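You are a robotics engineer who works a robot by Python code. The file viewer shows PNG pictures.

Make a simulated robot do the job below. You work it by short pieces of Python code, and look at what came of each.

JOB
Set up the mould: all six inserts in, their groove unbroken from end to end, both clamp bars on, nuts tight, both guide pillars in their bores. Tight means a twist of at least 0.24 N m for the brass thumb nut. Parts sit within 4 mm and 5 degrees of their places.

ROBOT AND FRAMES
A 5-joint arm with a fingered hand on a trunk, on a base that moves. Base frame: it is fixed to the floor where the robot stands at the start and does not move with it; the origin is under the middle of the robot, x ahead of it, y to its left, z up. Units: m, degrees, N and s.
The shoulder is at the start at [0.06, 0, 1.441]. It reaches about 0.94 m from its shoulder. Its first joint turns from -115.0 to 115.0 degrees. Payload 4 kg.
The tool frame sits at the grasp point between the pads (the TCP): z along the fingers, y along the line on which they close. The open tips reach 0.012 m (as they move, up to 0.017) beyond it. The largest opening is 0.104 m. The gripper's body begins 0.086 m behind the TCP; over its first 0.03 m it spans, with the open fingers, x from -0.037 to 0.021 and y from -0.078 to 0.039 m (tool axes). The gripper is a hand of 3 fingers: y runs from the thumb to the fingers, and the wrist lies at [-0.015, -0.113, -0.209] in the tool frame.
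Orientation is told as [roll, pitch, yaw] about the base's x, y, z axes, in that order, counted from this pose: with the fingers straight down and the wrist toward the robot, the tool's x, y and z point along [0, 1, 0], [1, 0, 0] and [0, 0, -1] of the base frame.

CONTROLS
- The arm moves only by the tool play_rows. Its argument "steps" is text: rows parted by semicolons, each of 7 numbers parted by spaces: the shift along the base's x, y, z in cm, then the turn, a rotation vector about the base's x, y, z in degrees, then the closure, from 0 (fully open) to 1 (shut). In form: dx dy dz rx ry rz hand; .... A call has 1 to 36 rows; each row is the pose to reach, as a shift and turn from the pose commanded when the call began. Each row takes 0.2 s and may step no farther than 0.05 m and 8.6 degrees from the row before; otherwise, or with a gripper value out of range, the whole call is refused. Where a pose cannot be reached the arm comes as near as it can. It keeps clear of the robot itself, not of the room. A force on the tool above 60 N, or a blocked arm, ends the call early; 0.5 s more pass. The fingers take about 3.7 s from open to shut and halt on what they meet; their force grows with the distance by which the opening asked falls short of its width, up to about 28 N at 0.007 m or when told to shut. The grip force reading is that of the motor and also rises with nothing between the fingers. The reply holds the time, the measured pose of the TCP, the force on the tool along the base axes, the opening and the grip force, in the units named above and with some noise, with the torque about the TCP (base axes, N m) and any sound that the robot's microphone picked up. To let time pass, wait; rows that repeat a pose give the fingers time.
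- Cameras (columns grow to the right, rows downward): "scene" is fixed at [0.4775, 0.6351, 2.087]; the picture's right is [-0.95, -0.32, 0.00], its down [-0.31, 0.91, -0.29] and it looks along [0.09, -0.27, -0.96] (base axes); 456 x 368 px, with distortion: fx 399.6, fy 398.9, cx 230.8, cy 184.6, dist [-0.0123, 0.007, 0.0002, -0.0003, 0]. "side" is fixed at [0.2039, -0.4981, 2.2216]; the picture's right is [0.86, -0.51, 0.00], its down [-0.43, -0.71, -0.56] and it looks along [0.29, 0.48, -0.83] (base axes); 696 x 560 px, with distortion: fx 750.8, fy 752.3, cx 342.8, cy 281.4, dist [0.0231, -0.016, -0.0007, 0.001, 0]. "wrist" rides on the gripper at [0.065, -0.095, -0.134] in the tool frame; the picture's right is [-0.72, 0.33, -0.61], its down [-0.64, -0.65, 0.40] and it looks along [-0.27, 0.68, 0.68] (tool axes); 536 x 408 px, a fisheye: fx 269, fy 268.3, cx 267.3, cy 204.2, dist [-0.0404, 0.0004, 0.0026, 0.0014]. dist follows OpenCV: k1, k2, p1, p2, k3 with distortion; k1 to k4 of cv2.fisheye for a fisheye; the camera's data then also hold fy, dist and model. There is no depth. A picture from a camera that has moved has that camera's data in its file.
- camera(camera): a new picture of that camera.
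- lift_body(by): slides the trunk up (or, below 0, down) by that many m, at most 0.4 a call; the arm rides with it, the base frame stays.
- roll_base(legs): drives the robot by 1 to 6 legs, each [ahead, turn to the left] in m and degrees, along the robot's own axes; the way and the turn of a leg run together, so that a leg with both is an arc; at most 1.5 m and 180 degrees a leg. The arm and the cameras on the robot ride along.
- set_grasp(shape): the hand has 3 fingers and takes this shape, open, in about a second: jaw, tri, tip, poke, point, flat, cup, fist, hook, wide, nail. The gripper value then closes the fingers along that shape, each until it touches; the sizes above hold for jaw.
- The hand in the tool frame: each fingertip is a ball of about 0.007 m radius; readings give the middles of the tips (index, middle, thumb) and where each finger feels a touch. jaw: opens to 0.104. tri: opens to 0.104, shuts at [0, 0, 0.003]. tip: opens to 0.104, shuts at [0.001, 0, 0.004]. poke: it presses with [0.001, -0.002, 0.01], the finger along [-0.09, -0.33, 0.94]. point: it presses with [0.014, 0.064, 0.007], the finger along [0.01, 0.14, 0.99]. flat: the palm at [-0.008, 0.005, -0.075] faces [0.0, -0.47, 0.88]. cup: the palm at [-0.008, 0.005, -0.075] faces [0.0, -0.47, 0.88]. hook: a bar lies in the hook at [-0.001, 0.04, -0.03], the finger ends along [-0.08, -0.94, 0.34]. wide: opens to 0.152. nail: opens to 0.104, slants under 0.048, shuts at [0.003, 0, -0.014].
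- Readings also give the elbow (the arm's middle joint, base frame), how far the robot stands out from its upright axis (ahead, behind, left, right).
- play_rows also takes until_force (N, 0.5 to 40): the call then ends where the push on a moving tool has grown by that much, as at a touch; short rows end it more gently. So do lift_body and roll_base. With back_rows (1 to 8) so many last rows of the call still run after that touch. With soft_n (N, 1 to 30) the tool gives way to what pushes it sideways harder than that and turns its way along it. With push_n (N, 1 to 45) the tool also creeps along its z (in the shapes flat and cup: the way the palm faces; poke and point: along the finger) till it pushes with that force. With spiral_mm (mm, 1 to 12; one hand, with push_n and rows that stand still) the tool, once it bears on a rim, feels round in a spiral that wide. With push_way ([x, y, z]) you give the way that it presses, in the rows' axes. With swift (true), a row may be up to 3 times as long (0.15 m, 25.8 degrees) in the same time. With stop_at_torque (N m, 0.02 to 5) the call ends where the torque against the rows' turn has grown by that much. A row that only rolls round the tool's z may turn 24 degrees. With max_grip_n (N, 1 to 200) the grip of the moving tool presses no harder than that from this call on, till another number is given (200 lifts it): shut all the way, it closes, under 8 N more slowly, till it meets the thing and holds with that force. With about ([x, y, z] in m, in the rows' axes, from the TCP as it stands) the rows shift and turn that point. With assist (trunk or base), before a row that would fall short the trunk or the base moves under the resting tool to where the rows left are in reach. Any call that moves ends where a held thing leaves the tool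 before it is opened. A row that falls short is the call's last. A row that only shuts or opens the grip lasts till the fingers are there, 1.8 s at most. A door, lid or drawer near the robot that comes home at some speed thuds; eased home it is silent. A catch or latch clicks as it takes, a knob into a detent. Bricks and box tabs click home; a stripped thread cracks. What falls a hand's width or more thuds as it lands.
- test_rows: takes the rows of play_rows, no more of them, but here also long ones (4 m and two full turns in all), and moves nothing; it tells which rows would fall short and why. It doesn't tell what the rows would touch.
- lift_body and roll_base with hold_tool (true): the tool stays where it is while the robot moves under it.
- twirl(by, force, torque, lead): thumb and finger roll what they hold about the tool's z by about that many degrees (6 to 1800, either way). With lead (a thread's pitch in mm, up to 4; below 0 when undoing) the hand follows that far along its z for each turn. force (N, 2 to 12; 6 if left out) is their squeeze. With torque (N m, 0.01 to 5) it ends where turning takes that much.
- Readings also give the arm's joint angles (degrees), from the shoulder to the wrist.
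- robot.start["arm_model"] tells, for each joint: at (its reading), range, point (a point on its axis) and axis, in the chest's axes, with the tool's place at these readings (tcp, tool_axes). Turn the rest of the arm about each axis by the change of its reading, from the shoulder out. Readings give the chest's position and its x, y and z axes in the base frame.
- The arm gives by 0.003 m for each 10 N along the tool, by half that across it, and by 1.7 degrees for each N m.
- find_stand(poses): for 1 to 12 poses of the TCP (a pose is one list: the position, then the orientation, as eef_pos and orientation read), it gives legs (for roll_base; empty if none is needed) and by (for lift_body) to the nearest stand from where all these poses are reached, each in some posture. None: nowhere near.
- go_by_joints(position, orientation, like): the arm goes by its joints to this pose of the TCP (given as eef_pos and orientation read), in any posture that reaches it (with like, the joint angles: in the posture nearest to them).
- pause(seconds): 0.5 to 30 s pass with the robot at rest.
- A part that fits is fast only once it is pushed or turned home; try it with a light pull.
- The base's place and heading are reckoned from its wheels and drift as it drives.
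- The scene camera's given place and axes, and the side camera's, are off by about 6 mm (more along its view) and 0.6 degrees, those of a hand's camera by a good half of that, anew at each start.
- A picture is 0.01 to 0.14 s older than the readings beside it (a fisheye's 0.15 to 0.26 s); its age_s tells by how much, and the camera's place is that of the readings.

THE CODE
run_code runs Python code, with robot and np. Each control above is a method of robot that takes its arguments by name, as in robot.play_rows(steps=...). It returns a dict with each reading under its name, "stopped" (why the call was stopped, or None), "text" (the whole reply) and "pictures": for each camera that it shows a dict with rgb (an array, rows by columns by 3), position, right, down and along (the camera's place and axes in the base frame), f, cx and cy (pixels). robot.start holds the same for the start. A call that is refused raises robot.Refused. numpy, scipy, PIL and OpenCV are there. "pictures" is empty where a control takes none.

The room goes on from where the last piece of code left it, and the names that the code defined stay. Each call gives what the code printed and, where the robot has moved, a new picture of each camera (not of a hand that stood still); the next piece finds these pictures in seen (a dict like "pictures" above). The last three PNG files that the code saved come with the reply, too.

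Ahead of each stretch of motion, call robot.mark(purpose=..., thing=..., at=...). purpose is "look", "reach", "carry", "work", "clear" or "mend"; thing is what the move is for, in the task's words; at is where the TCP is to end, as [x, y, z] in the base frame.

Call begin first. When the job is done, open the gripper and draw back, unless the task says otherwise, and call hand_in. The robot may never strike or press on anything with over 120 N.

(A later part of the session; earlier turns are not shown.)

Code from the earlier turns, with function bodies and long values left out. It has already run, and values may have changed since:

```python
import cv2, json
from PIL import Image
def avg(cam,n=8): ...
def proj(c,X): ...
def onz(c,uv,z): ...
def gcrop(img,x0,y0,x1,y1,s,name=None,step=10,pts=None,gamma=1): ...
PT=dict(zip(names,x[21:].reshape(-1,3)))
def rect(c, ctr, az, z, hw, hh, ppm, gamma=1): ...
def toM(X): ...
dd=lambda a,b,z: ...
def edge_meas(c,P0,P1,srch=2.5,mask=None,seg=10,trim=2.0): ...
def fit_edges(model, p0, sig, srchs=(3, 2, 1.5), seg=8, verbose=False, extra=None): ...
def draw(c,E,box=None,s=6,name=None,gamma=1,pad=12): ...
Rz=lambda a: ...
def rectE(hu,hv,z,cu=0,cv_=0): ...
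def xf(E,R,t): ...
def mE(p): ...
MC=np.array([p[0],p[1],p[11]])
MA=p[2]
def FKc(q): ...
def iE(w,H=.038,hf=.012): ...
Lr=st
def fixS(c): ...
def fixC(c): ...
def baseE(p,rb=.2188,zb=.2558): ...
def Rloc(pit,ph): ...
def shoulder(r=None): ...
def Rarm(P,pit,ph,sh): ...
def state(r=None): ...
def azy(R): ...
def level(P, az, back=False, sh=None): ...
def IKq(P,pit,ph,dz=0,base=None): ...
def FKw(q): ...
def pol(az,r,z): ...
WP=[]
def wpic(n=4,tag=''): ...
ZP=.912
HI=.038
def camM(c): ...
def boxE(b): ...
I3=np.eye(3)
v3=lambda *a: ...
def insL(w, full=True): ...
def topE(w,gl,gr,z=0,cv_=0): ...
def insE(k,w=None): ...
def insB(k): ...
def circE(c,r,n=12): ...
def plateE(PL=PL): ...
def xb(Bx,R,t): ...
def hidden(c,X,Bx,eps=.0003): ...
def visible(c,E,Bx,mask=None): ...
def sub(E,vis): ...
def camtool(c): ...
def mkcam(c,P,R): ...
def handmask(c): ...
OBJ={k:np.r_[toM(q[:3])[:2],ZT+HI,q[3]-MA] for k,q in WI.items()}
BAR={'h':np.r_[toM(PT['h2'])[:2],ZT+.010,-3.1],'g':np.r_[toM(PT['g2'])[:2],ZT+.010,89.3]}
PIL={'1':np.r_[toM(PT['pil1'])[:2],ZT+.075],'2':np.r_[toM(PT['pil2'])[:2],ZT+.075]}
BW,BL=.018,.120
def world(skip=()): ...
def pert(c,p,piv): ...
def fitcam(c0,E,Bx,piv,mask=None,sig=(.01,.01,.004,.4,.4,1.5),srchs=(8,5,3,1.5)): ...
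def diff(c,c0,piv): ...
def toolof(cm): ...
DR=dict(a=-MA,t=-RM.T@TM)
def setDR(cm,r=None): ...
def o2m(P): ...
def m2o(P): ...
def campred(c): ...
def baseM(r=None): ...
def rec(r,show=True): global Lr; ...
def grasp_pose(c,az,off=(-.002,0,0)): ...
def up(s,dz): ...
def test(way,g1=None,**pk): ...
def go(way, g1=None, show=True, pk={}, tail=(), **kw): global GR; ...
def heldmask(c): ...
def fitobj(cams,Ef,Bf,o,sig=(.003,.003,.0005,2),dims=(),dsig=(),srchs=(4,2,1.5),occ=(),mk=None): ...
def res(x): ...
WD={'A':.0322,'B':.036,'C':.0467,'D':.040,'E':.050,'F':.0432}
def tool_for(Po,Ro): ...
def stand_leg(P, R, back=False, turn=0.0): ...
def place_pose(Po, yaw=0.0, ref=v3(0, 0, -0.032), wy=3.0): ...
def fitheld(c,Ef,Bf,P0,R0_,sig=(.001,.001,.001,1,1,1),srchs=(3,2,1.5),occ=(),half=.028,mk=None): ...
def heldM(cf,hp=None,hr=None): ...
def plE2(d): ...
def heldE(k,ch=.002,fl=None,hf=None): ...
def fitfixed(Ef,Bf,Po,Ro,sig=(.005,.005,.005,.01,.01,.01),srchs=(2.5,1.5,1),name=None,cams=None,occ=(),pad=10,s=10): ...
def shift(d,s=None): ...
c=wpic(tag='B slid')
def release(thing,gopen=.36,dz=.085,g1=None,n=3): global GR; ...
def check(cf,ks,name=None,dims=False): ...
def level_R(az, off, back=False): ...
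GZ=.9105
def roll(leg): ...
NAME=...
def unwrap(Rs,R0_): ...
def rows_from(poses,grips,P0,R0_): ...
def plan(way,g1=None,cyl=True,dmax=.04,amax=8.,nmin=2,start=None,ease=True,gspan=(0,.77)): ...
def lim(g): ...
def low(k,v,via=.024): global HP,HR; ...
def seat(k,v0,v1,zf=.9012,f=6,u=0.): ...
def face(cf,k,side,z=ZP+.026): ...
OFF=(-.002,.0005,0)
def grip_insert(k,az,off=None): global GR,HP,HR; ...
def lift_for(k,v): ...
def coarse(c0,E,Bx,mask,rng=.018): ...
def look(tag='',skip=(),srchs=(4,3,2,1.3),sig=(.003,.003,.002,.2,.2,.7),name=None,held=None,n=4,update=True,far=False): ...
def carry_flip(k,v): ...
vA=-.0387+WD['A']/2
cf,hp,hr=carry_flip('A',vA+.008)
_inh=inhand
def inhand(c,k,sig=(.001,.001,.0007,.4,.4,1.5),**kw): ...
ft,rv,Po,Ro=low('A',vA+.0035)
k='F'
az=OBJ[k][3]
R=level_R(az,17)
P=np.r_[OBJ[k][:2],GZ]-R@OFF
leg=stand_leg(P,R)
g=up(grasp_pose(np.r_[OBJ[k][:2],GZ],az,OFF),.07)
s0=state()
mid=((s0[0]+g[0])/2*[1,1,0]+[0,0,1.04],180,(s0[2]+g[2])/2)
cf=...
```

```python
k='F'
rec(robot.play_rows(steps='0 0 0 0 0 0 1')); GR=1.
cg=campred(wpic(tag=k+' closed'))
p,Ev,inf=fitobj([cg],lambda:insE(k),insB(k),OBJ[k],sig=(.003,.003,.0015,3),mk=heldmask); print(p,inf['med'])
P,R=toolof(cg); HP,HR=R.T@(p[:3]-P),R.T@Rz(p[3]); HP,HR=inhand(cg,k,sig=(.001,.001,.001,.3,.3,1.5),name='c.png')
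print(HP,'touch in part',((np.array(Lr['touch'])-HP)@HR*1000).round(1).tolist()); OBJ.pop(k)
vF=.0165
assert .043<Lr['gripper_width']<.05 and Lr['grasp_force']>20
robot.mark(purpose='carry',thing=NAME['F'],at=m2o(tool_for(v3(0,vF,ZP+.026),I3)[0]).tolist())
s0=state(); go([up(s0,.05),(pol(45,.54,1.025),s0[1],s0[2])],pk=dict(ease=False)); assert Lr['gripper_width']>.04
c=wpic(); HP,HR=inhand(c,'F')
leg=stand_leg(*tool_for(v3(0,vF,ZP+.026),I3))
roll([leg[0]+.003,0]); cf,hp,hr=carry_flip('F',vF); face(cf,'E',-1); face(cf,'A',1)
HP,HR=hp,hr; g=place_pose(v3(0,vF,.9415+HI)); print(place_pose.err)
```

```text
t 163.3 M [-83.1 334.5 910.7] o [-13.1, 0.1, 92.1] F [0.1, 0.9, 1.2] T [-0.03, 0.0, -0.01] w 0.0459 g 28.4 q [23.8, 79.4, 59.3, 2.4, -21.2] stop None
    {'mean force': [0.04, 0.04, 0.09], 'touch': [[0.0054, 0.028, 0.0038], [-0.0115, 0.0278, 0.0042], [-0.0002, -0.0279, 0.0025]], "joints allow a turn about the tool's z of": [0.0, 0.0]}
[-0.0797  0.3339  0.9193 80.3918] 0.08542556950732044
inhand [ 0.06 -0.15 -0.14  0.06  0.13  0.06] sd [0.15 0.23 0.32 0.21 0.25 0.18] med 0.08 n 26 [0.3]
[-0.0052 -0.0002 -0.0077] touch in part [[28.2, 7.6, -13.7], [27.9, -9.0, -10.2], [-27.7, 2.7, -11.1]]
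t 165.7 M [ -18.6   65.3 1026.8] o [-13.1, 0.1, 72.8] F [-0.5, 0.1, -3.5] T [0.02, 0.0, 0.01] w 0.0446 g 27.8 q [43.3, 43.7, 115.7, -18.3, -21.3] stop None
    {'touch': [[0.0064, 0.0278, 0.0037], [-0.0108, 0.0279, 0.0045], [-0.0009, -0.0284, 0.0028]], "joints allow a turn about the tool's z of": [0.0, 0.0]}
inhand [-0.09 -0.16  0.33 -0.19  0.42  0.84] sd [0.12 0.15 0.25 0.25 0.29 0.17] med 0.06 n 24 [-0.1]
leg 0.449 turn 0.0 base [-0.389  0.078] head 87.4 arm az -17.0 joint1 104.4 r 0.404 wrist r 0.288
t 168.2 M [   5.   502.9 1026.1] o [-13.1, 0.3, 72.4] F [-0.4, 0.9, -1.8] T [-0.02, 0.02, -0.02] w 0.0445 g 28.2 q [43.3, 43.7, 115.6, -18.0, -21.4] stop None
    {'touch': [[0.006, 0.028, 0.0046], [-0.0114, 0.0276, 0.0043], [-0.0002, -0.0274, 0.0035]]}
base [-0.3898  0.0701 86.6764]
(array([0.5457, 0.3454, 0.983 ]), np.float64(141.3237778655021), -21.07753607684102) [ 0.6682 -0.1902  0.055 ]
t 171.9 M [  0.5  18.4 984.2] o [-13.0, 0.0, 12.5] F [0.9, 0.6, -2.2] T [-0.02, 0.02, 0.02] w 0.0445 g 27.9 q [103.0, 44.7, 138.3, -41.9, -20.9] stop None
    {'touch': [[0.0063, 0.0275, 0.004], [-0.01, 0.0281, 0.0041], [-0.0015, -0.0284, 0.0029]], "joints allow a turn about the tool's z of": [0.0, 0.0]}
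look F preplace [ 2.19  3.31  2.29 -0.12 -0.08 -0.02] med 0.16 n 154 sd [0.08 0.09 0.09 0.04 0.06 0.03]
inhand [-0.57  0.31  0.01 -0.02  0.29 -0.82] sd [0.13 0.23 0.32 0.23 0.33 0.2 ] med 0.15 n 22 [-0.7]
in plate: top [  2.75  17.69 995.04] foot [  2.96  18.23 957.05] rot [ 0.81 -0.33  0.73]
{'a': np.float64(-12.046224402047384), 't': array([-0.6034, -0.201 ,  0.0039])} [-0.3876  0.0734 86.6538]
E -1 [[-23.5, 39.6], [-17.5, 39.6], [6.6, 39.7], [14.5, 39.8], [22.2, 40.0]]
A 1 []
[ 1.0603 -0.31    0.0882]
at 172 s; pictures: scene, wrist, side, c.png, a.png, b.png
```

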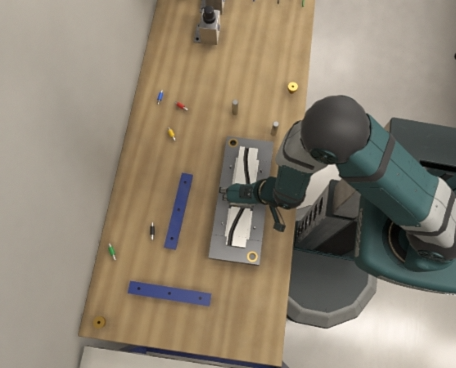

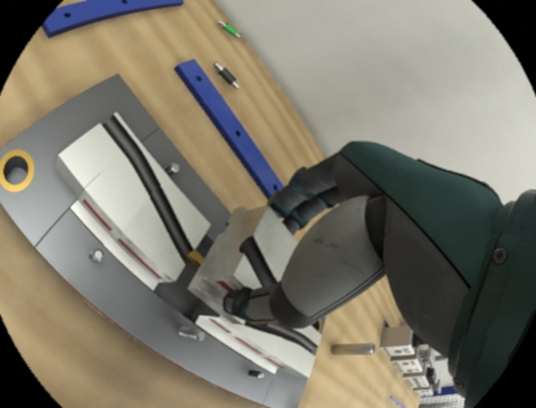

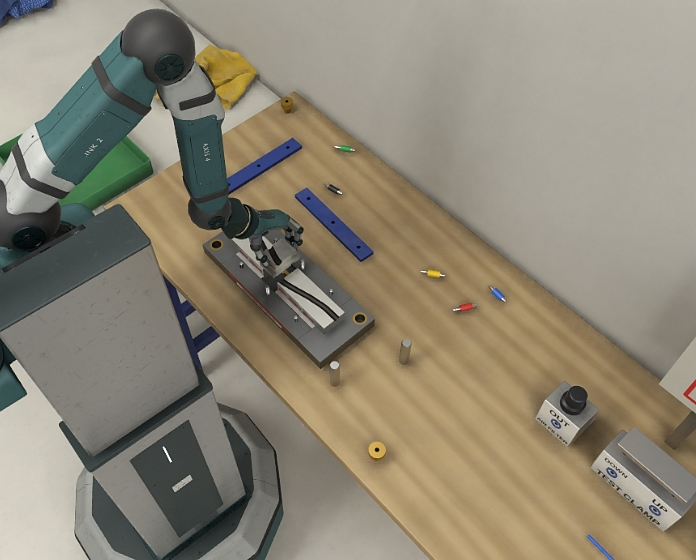

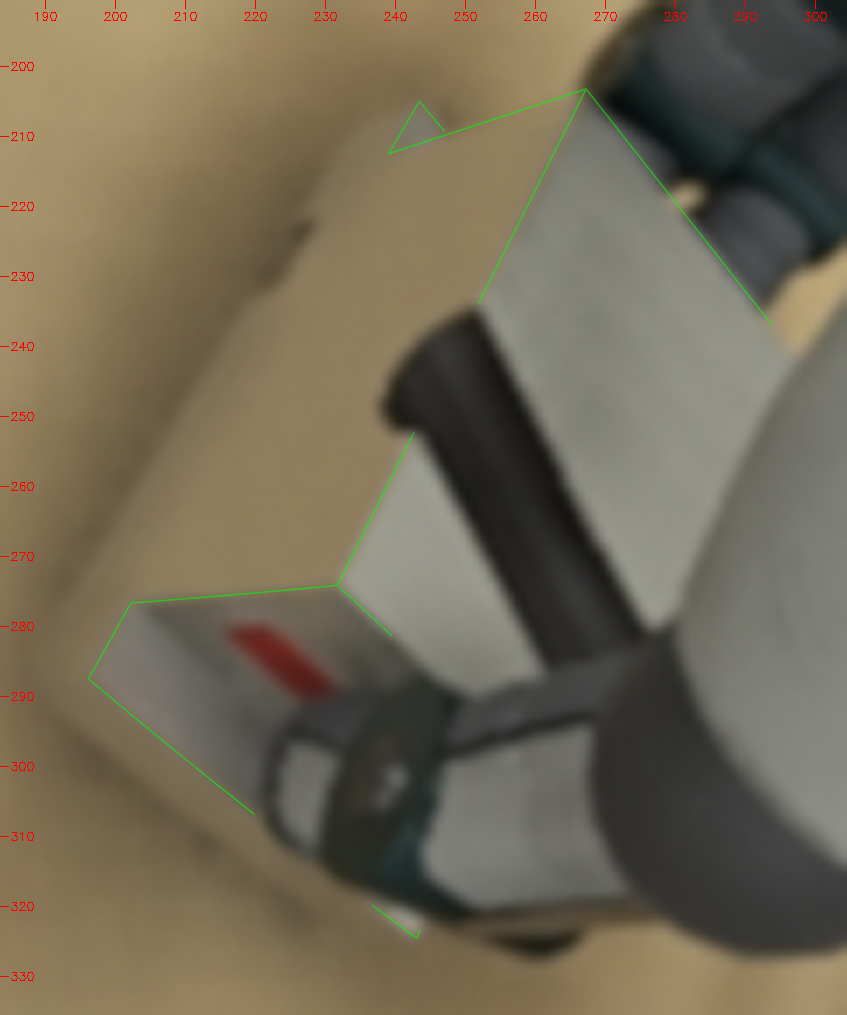

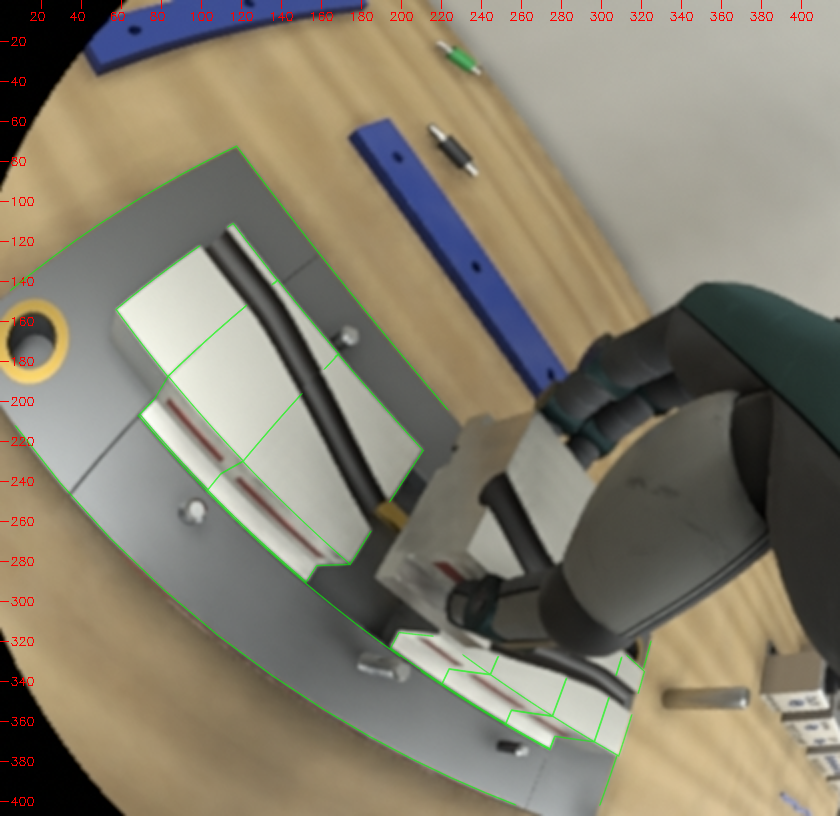

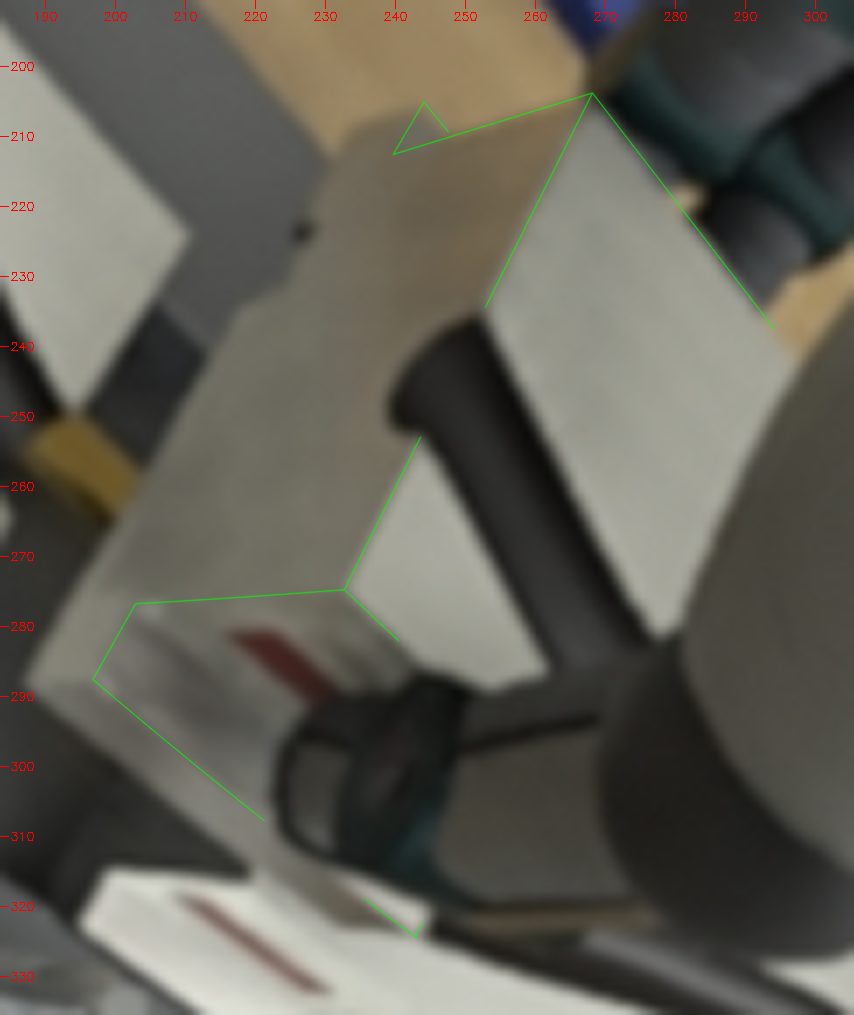

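```python
print([onz(cf,uv,ZP)[:2]*1000 for t,uv,n,s in edge_meas(cf,v3(-.036,-.0066,ZP),v3(-.028,-.0066,ZP),2.5,None,8)])
g=place_pose(v3(0,vF,.9425+HI),ref=v3(0,0,-.02))
go([g],pk=dict(dmax=.008))
cf=look('F low',skip='gh',held=xb(insB('F'),HR,HP)); HP,HR=inhand(cf,'F'); Po,Ro=heldM(cf)
ft=Po+Ro@v3(0,0,-HI)
if abs(ft[0])<.002 and abs(ft[1]-vF)<.002:
    pp=lambda z:place_pose(v3(0,vF,z+HI),ref=v3(0,0,-.025))
    go([pp(.939),pp(.916)],pk=dict(dmax=.003),until_force=5)
    cf=look('F low2',skip='gh',held=xb(insB('F'),HR,HP)); hp,hr=inhand(cf,'F',name='b.png'); Po,Ro=heldM(cf,hp,hr)
```

```text
[array([-32.0805,  -6.0302])]
t 173.1 M [ -1.   20.3 972.4] o [-13.0, 0.1, 12.1] F [0.0, -0.2, -2.5] T [0.04, 0.01, 0.0] w 0.0445 g 28.0 q [103.3, 47.5, 137.5, -43.9, -21.0] stop None
    {'touch': [[0.0062, 0.0285, 0.0036], [-0.0109, 0.0283, 0.0041], [0.0005, -0.0276, 0.0031]], "joints allow a turn about the tool's z of": [0.0, 0.0]}
look F low [ 0.58 -0.56  0.22 -0.1  -0.19 -0.05] med 0.15 n 160 sd [0.06 0.07 0.07 0.04 0.05 0.03]
inhand [ 0.44  0.24  0.3   0.05 -0.16  0.95] sd [0.1  0.16 0.26 0.23 0.25 0.16] med 0.08 n 25 [0.1]
in plate: top [ -0.15  16.02 980.77] foot [  0.19  16.46 942.78] rot [ 0.67 -0.51 -0.66]
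t 175.9 M [  0.9  18.8 946.4] o [-13.3, 0.2, 12.6] F [-0.5, -0.9, -3.6] T [0.0, 0.02, 0.0] w 0.0444 g 28.4 q [103.3, 52.9, 134.8, -46.5, -21.6] stop None
    {'mean force': [-0.03, -0.48, -2.74], 'touch': [[0.006, 0.0278, 0.0039], [-0.0107, 0.028, 0.0044], [0.0001, -0.0284, 0.0027]], "joints allow a turn about the tool's z of": [0.0, 0.0]}
look F low2 [-0.25  0.7  -1.37 -0.14 -0.05  0.13] med 0.16 n 180 sd [0.05 0.06 0.07 0.03 0.05 0.03]
inhand [ 0.06 -0.15 -0.08 -0.15  0.18 -0.69] sd [0.12 0.15 0.26 0.21 0.28 0.16] med 0.07 n 24 [-0.8]
in plate: top [  0.76  15.97 953.29] foot [  0.93  16.31 915.29] rot [ 0.5  -0.26  0.68]
at 176 s; pictures: scene, wrist, side, b.png
```

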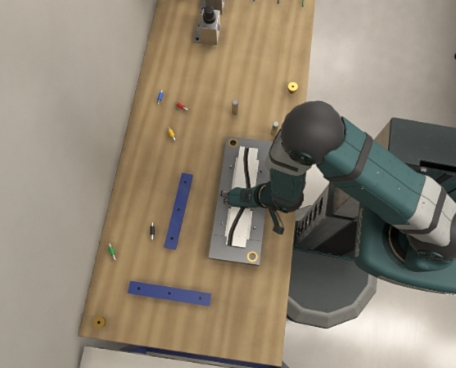

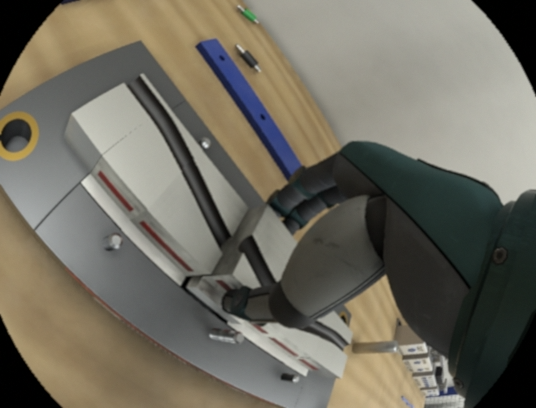

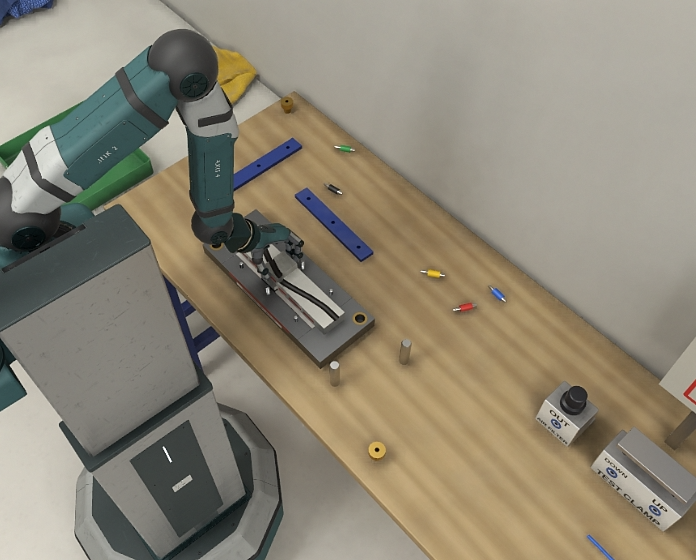

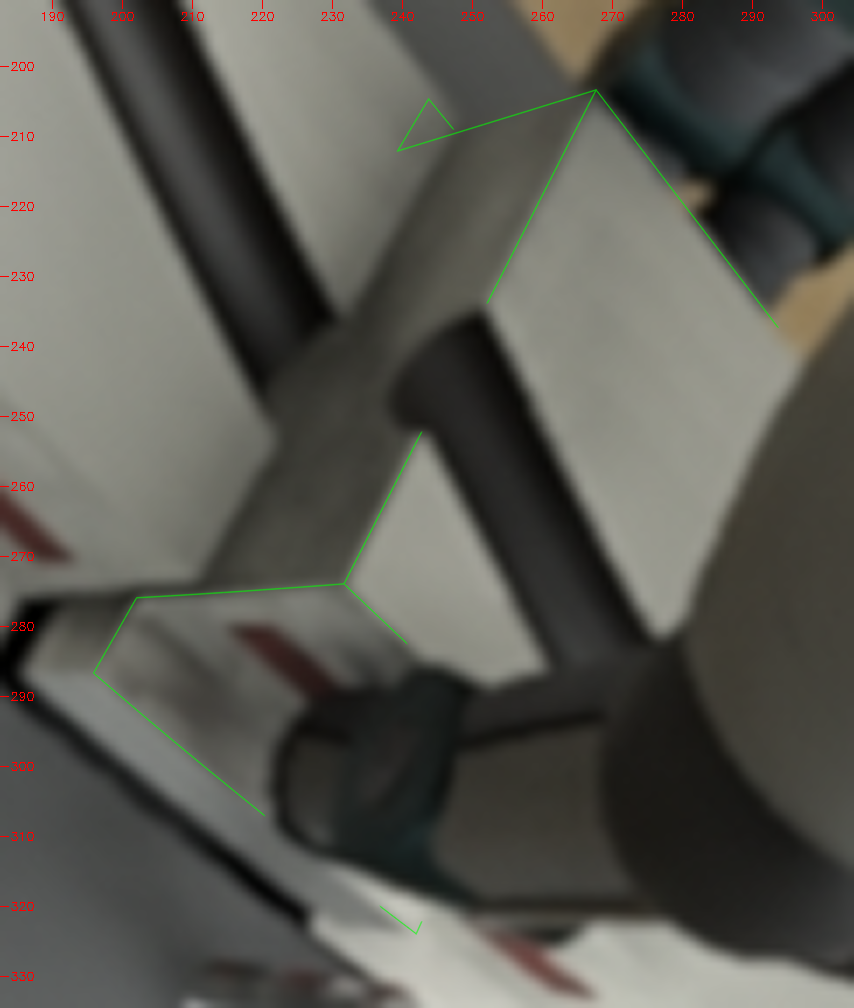

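```python
HP,HR=hp,hr
go([pp(.9125),pp(.8998)],pk=dict(dmax=.0025),until_force=6)
cf=look('F down',skip='gh',held=xb(insB('F'),HR,HP)); hp,hr=inhand(cf,'F',name='b.png'); Po,Ro=heldM(cf,hp,hr)
if Po[2]<.941:
    release(NAME['F'],gopen=.39,g1=.39); OBJ['F']=v3(0,vF,ZP+.026,0)
    cf=look('F left',skip='gh'); gcrop(cf['rgb'],20,30,360,400,3,'a.png')
    S5=fixS(avg('side',6)); C5=fixC(avg('scene',6))
    Image.fromarray(np.vstack([rect(S5,MC,MA,.938,205,70,3.6),rect(C5,MC,MA,.938,205,70,3.6)])).save('c.png')
```

```text
t 177.4 M [ -0.9  20.7 941.1] o [-12.9, 0.5, 12.0] F [-0.8, -0.5, -0.5] T [-0.04, 0.06, 0.01] w 0.0444 g 28.5 q [103.4, 53.6, 134.5, -46.6, -21.0] stop stopped in row 5: the force on the tool changed by as much as was asked; the commanded pose now lies on the row's line, as far along as the tool got
    {'touch': [[0.0063, 0.028, 0.0047], [-0.0111, 0.0277, 0.0041], [-0.0001, -0.0279, 0.0036]], "joints allow a turn about the tool's z of": [0.0, 0.0], 'stopped in row 5': "the force on the tool changed by as much as was asked; the commanded pose now lies on the row's line, as far along as the tool got"}
look F down [-0.18 -1.02 -0.13 -0.15 -0.1   0.04] med 0.19 n 164 sd [0.05 0.07 0.07 0.03 0.04 0.03]
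inhand [ 0.06  0.21 -0.05  0.06 -0.41 -0.37] sd [0.13 0.16 0.26 0.22 0.35 0.17] med 0.12 n 23 [-0.7]
in plate: top [ -0.7   16.1  949.17] foot [ -0.79  16.42 911.17] rot [0.48 0.13 0.46]
at 177 s; pictures: scene, wrist, side, b.png
```

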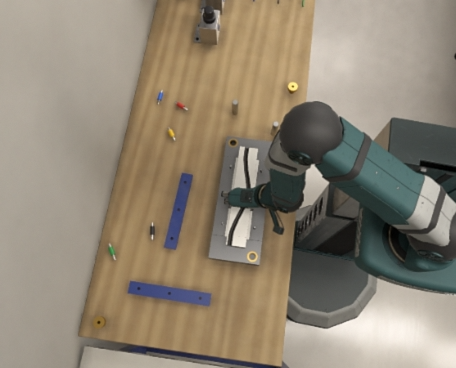

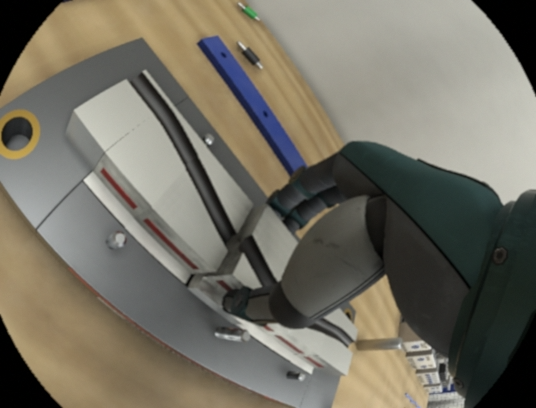

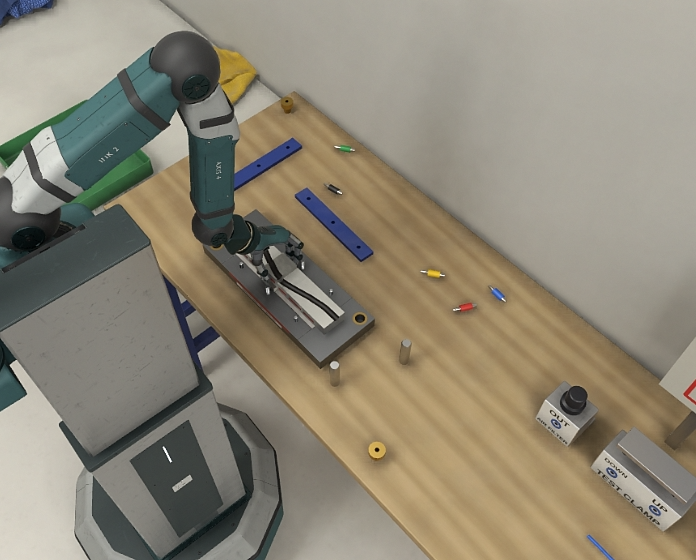

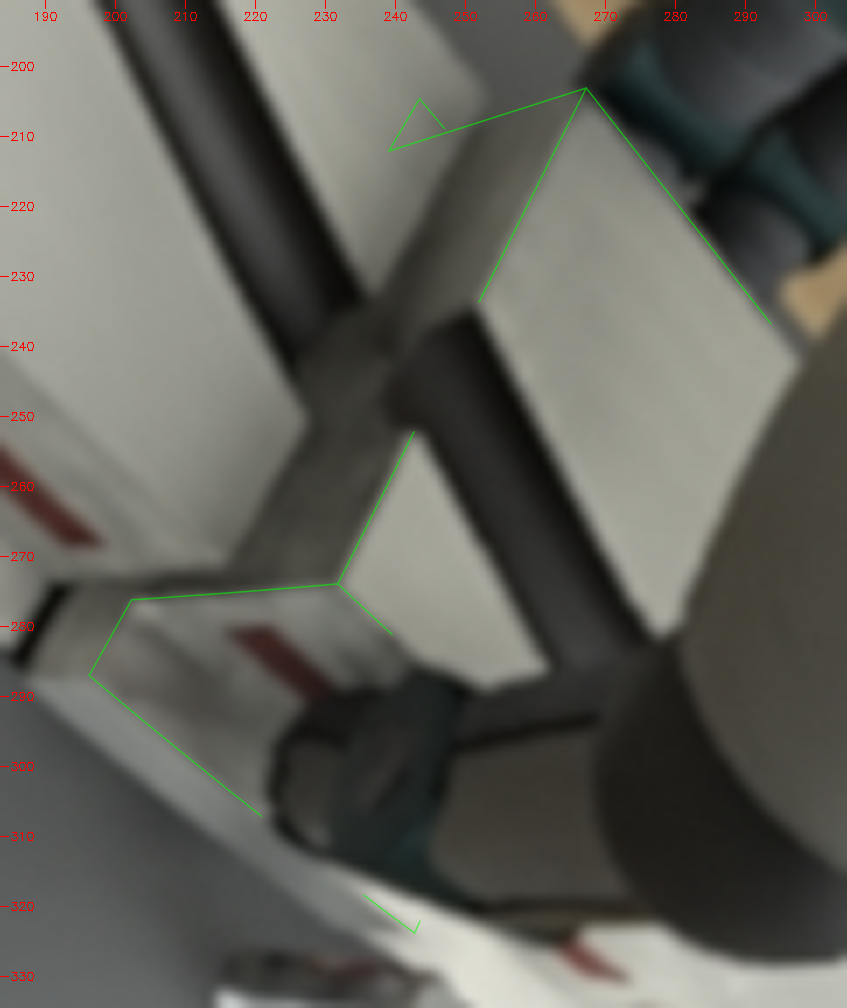

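```python
HP,HR=hp,hr
def rows_rel(D,g=None):
    s0=state(); sh=shoulder(); R0_=Rarm(*s0,sh); poses=[]
    for d in D: s=shift(d,s0); poses.append((s[0],Rarm(*s,sh)))
    return rows_from(poses,[GR]*len(D) if g is None else g,s0[0],R0_)
D=[(.001,0,.0003),(.001,0,0)]+[(.001,0,-z) for z in(.001,.003,.0055,.008,.0102,.0113,.0116,.0117)]
rec(robot.play_rows(steps=rows_rel(D),until_force=6))
cf=look('F down',skip='gh',held=xb(insB('F'),HR,HP)); hp,hr=inhand(cf,'F',name='b.png'); Po,Ro=heldM(cf,hp,hr)
if Po[2]<.941:
    release(NAME['F'],gopen=.39,g1=.39); OBJ['F']=v3(0,vF,ZP+.026,0)
    cf=look('F left',skip='gh'); gcrop(cf['rgb'],20,30,360,400,3,'a.png')
    S5=fixS(avg('side',6)); C5=fixC(avg('scene',6))
    Image.fromarray(np.vstack([rect(S5,MC,MA,.938,205,70,3.6),rect(C5,MC,MA,.938,205,70,3.6)])).save('c.png')
```

```text
t 179.6 M [  0.5  20.3 929.8] o [-12.9, 0.1, 12.1] F [-0.4, 1.1, 0.1] T [-0.02, -0.08, 0.05] w 0.0445 g 28.0 q [103.2, 56.0, 133.3, -47.9, -20.9] stop None
    {'touch': [[0.0056, 0.0275, 0.0044], [-0.0113, 0.0281, 0.004], [0.0003, -0.0283, 0.0039]], "joints allow a turn about the tool's z of": [0.0, 0.0]}
look F down [-0.28  0.65 -0.18 -0.13 -0.06  0.05] med 0.18 n 177 sd [0.04 0.05 0.06 0.03 0.04 0.03]
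inhand [-0.11 -0.22 -0.36  0.   -0.2  -0.37] sd [0.14 0.17 0.27 0.22 0.34 0.18] med 0.07 n 21 [-0.7]
in plate: top [  0.33  17.41 938.17] foot [  0.42  17.62 900.17] rot [ 0.31 -0.13  0.98]
t 182.0 M [  -0.6   20.4 1014.6] o [-12.9, 0.2, 12.1] F [-0.2, -0.6, 0.5] T [0.01, -0.02, 0.0] w 0.065 g 0.0 q [103.3, 38.6, 140.7, -37.9, -20.9] stop None
    {"joints allow a turn about the tool's z of": [0.0, 0.0]}
look F left [ 0.6   0.02 -1.7  -0.17  0.02 -0.1 ] med 0.18 n 180 sd [0.11 0.11 0.1  0.04 0.06 0.03]
at 182 s; pictures: scene, wrist, side, b.png, a.png, c.png
```

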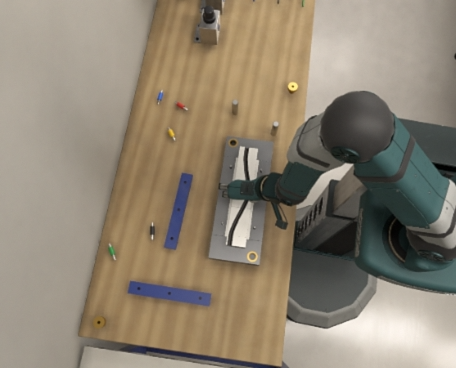

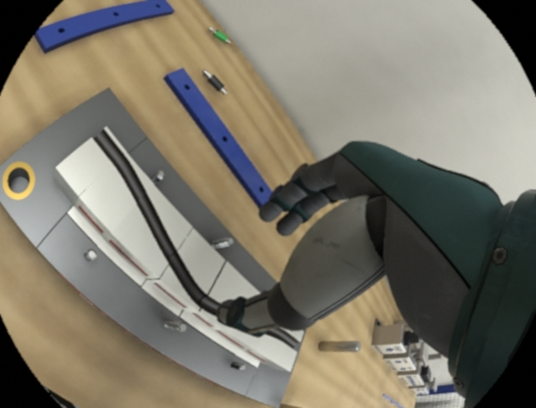

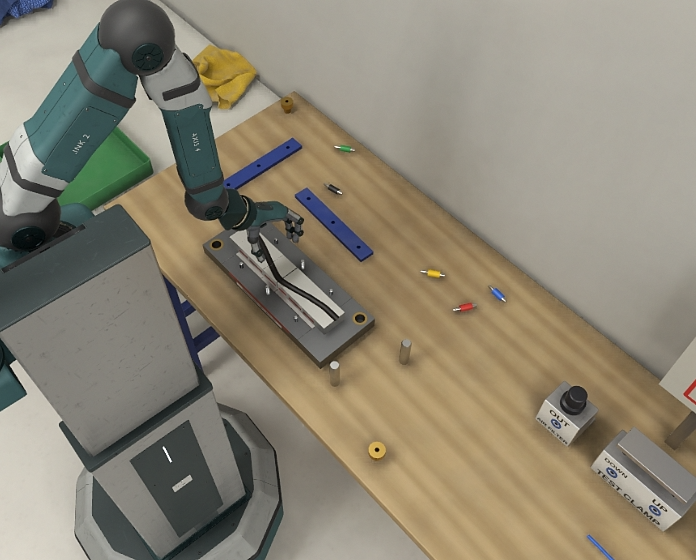

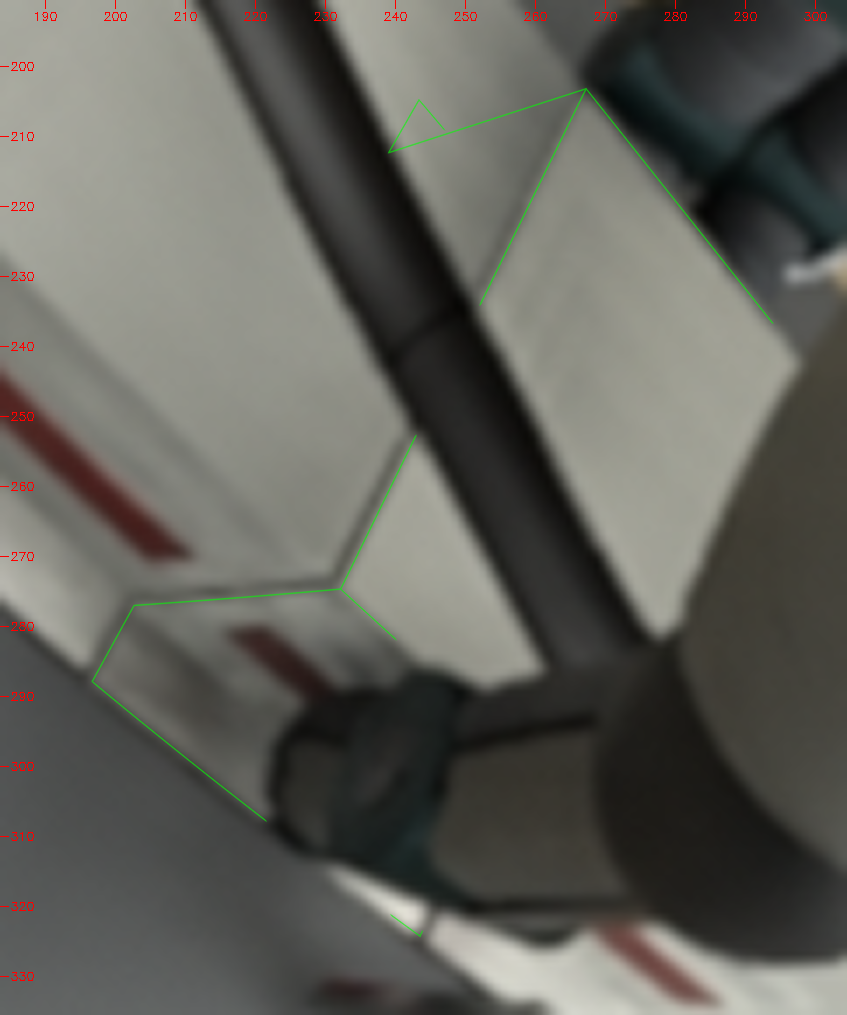

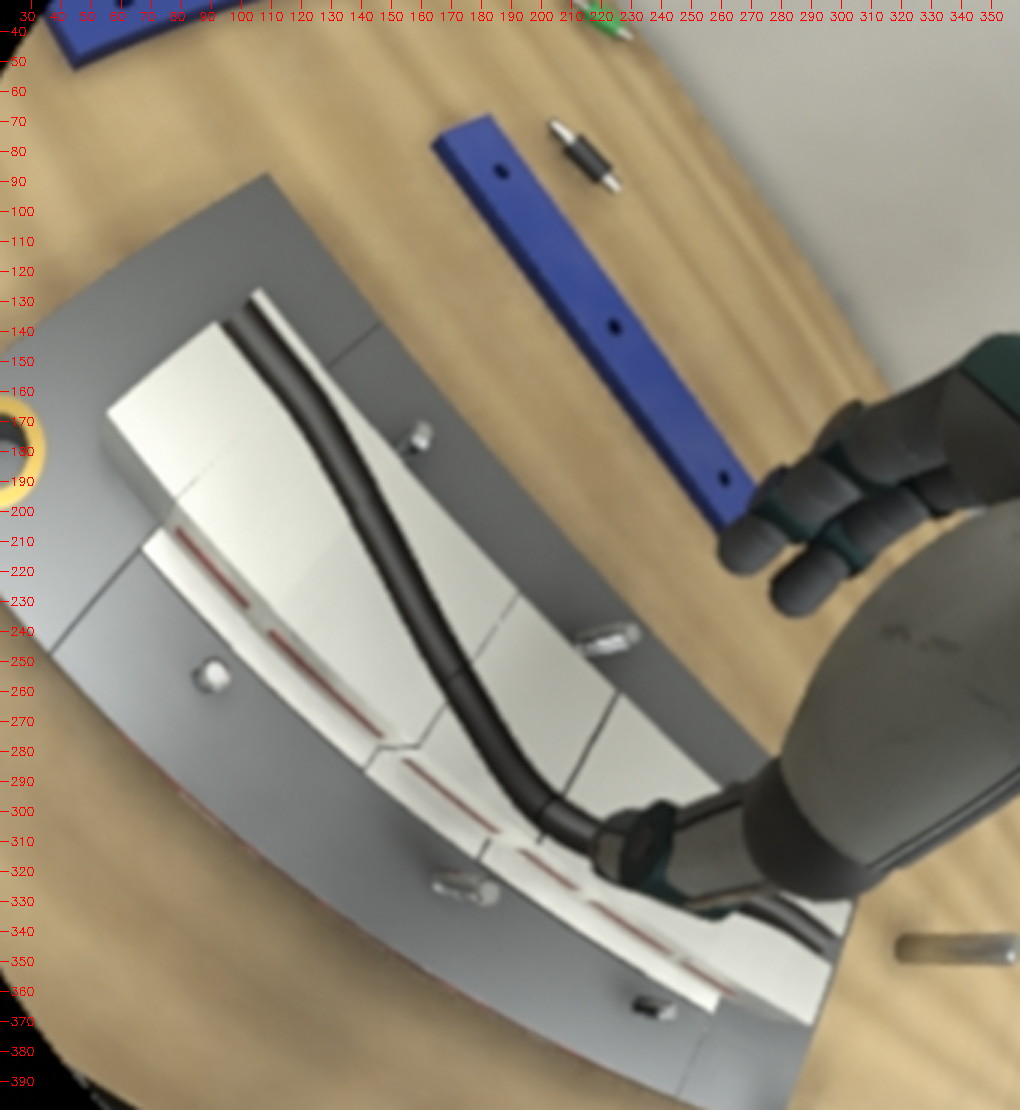

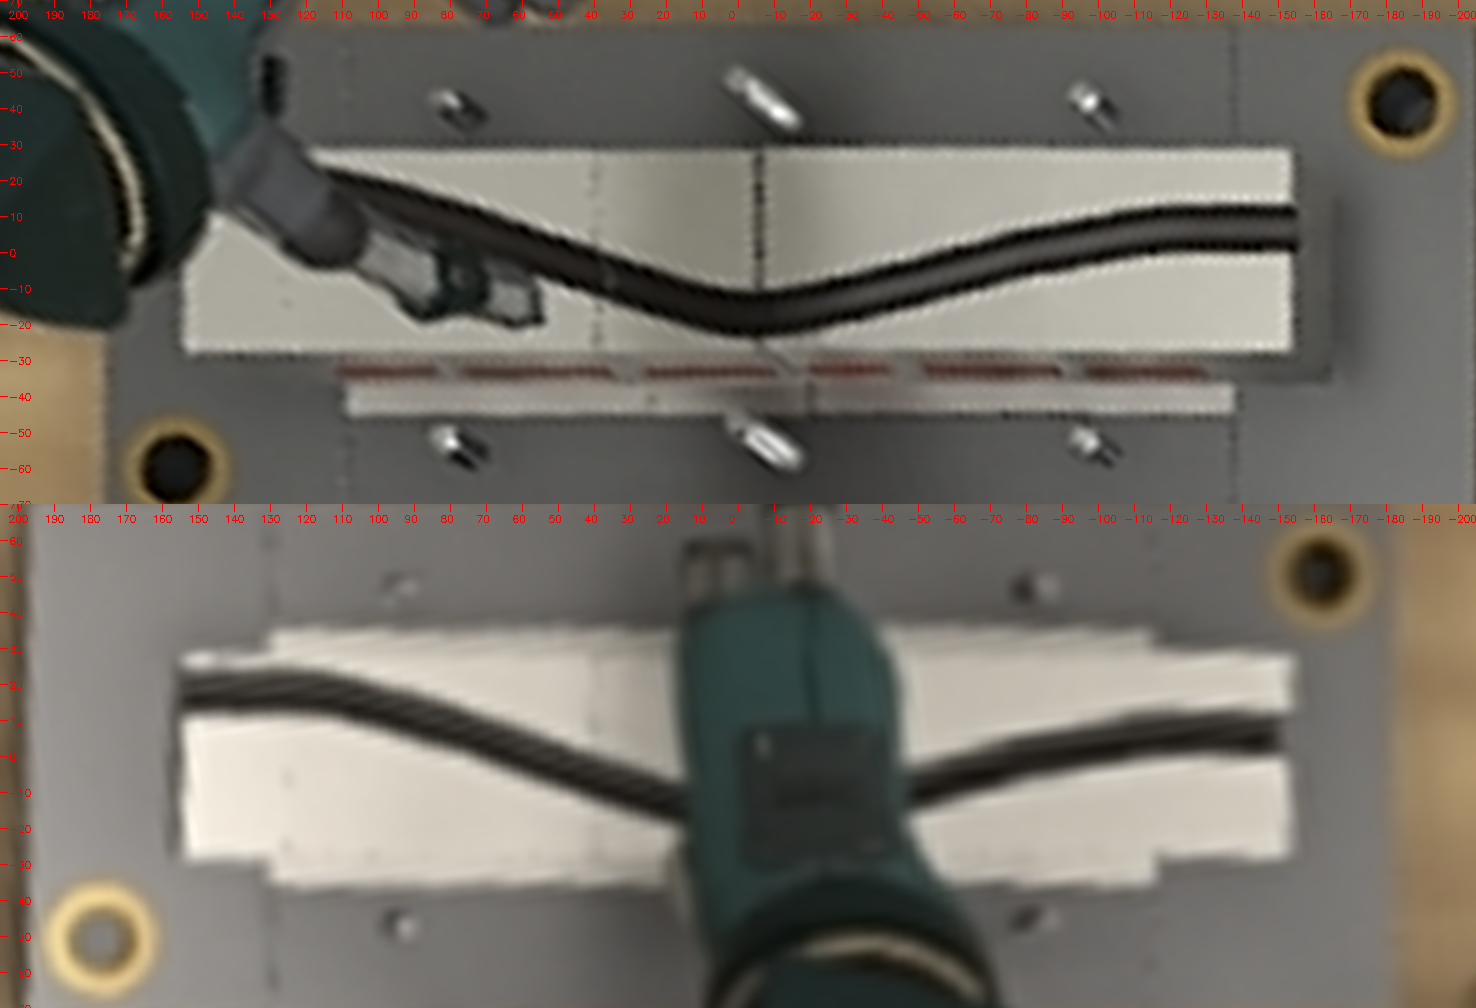

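```python
FP={c['tag']:c['fit'] for c in WP if 'fit' in c}; print(list(FP))
def barE(bw=None,bl=None,th=.010):
    bw=bw or BW; bl=bl or BL; return rectE(bw,bl,0)+rectE(bw,bl,-th)
cams=[FP[t] for t in('F left','F low2','E low','B low','A pre','B closed')]
for k,cc in(('h',cams),('g',[FP[t] for t in('B low','E low','F pre','B left','E left')])):
    p,Ev,inf=fitobj(cc+[camM(S5),camM(C5)],barE,[(I3,v3(0,0,-.005),v3(.019,.12,.005))],BAR[k],sig=(.002,.002,.001,1),dims=[.019,.12,.01],dsig=[.001,.002,.001],srchs=(2,1.5,1.2)); print(k,p,inf['sd'],inf['med']); BAR[k]=p[:4]
t=[rect(FP[n],BAR['h'],BAR['h'][3],BAR['h'][2],130,25,5.5) for n in('F left','A pre','E low')]+[rect(FP[n],BAR['g'],BAR['g'][3],BAR['g'][2],130,25,5.5) for n in('B low',)]
Image.fromarray(np.vstack(t)).save('a.png')
def sideview(c,xy,z0,z1,hw,ppm):
    d=np.array(xy[:2])-c['position'][:2]; d/=np.linalg.norm(d); rgt=v3(d[1],-d[0],0); W=int(2*hw*ppm);H=int((z1-z0)*ppm)
    jj,ii=np.meshgrid(np.arange(W),np.arange(H)); X=v3(xy[0],xy[1],0)+((jj-W/2)/ppm/1000)[...,None]*rgt+((z1-ii/ppm)/1000)[...,None]*v3(0,0,1)
    uv=proj(c,X.reshape(-1,3)).reshape(H,W,2).astype(np.float32); im=cv2.remap(c['rgb'],uv[...,0],uv[...,1],cv2.INTER_CUBIC)
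    for m in range(int(z0//5+1)*5,int(z1),5): y=int((z1-m)*ppm); cv2.line(im,(0,y),(6,y),(255,0,0),1); cv2.putText(im,str(m),(7,y+4),0,.33,(255,0,0),1)
    for m in range(-int(hw//5)*5,int(hw),5): x=int(W/2+m*ppm); cv2.line(im,(x,0),(x,14 if m==0 else 7),(255,0,0),1)
    return im
def pinE(u,v,h,r=.003): return circE(v3(u,v,ZP+h),r,10)+circE(v3(u,v,ZP),r,10)
t=[]
for n,u,v,h in[('E down',-.048,0,.028),('B down',-.048,0,.028),('A low',.048,0,.028),('F left',.048,0,.028),('E down',-.048,.09,.017),('C down',.048,-.09,.017),('D down',.048,-.09,.017),('D left',-.048,-.09,.017)]:
    c=FP[n]; x,y=proj(c,v3(u,v,ZP+h/2)).astype(int); y=min(y,408-24); t.append(draw(c,pinE(u,v,h),box=(x-24,y-24,x+24,y+24),s=8))
Image.fromarray(np.vstack([np.hstack(t[:4]),np.hstack(t[4:])])).save('b.png')
NUT={'1':np.r_[toM(PT['nut'])[:2],.916],'2':np.r_[toM(PT['nut2'])[:2],.916]}
Image.fromarray(np.hstack([sideview(FP[n],NUT[k],865,935,24,8) for n,k in(('D preplace','1'),('A down','1'),('B low','2'))]+[sideview(FP['D low'],PIL['1'],865,935,24,8)])).save('c.png')
```

```text
['B grasp', 'B grasp2', 'B closed', 'B stand', 'B preplace', 'B low', 'B down', 'B left', 'D pre', 'D closed', 'D preplace', 'D low', 'D down', 'D left', 'E pre', 'E closed', 'E preplace', 'E low', 'E down', 'E left', 'C pre', 'C preplace', 'C low', 'C down', 'C left', 'A pre', 'A preplace', 'A low', 'A down', 'A left', 'F pre', 'F preplace', 'F low', 'F low2', 'F down', 'F left']
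h [ 0.1878  0.0614  0.8918 -2.9513  0.018   0.1194  0.0089] [0.0001 0.0001 0.0001 0.0384 0.     0.0001 0.0001] 0.08081998023117176
g [ 0.1711  0.3077  0.8908 89.4002  0.0179  0.1195  0.0087] [0.0003 0.0001 0.0002 0.0392 0.0001 0.0002 0.0001] 0.19461010806659723
at 182 s; pictures: a.png, b.png, c.png
```

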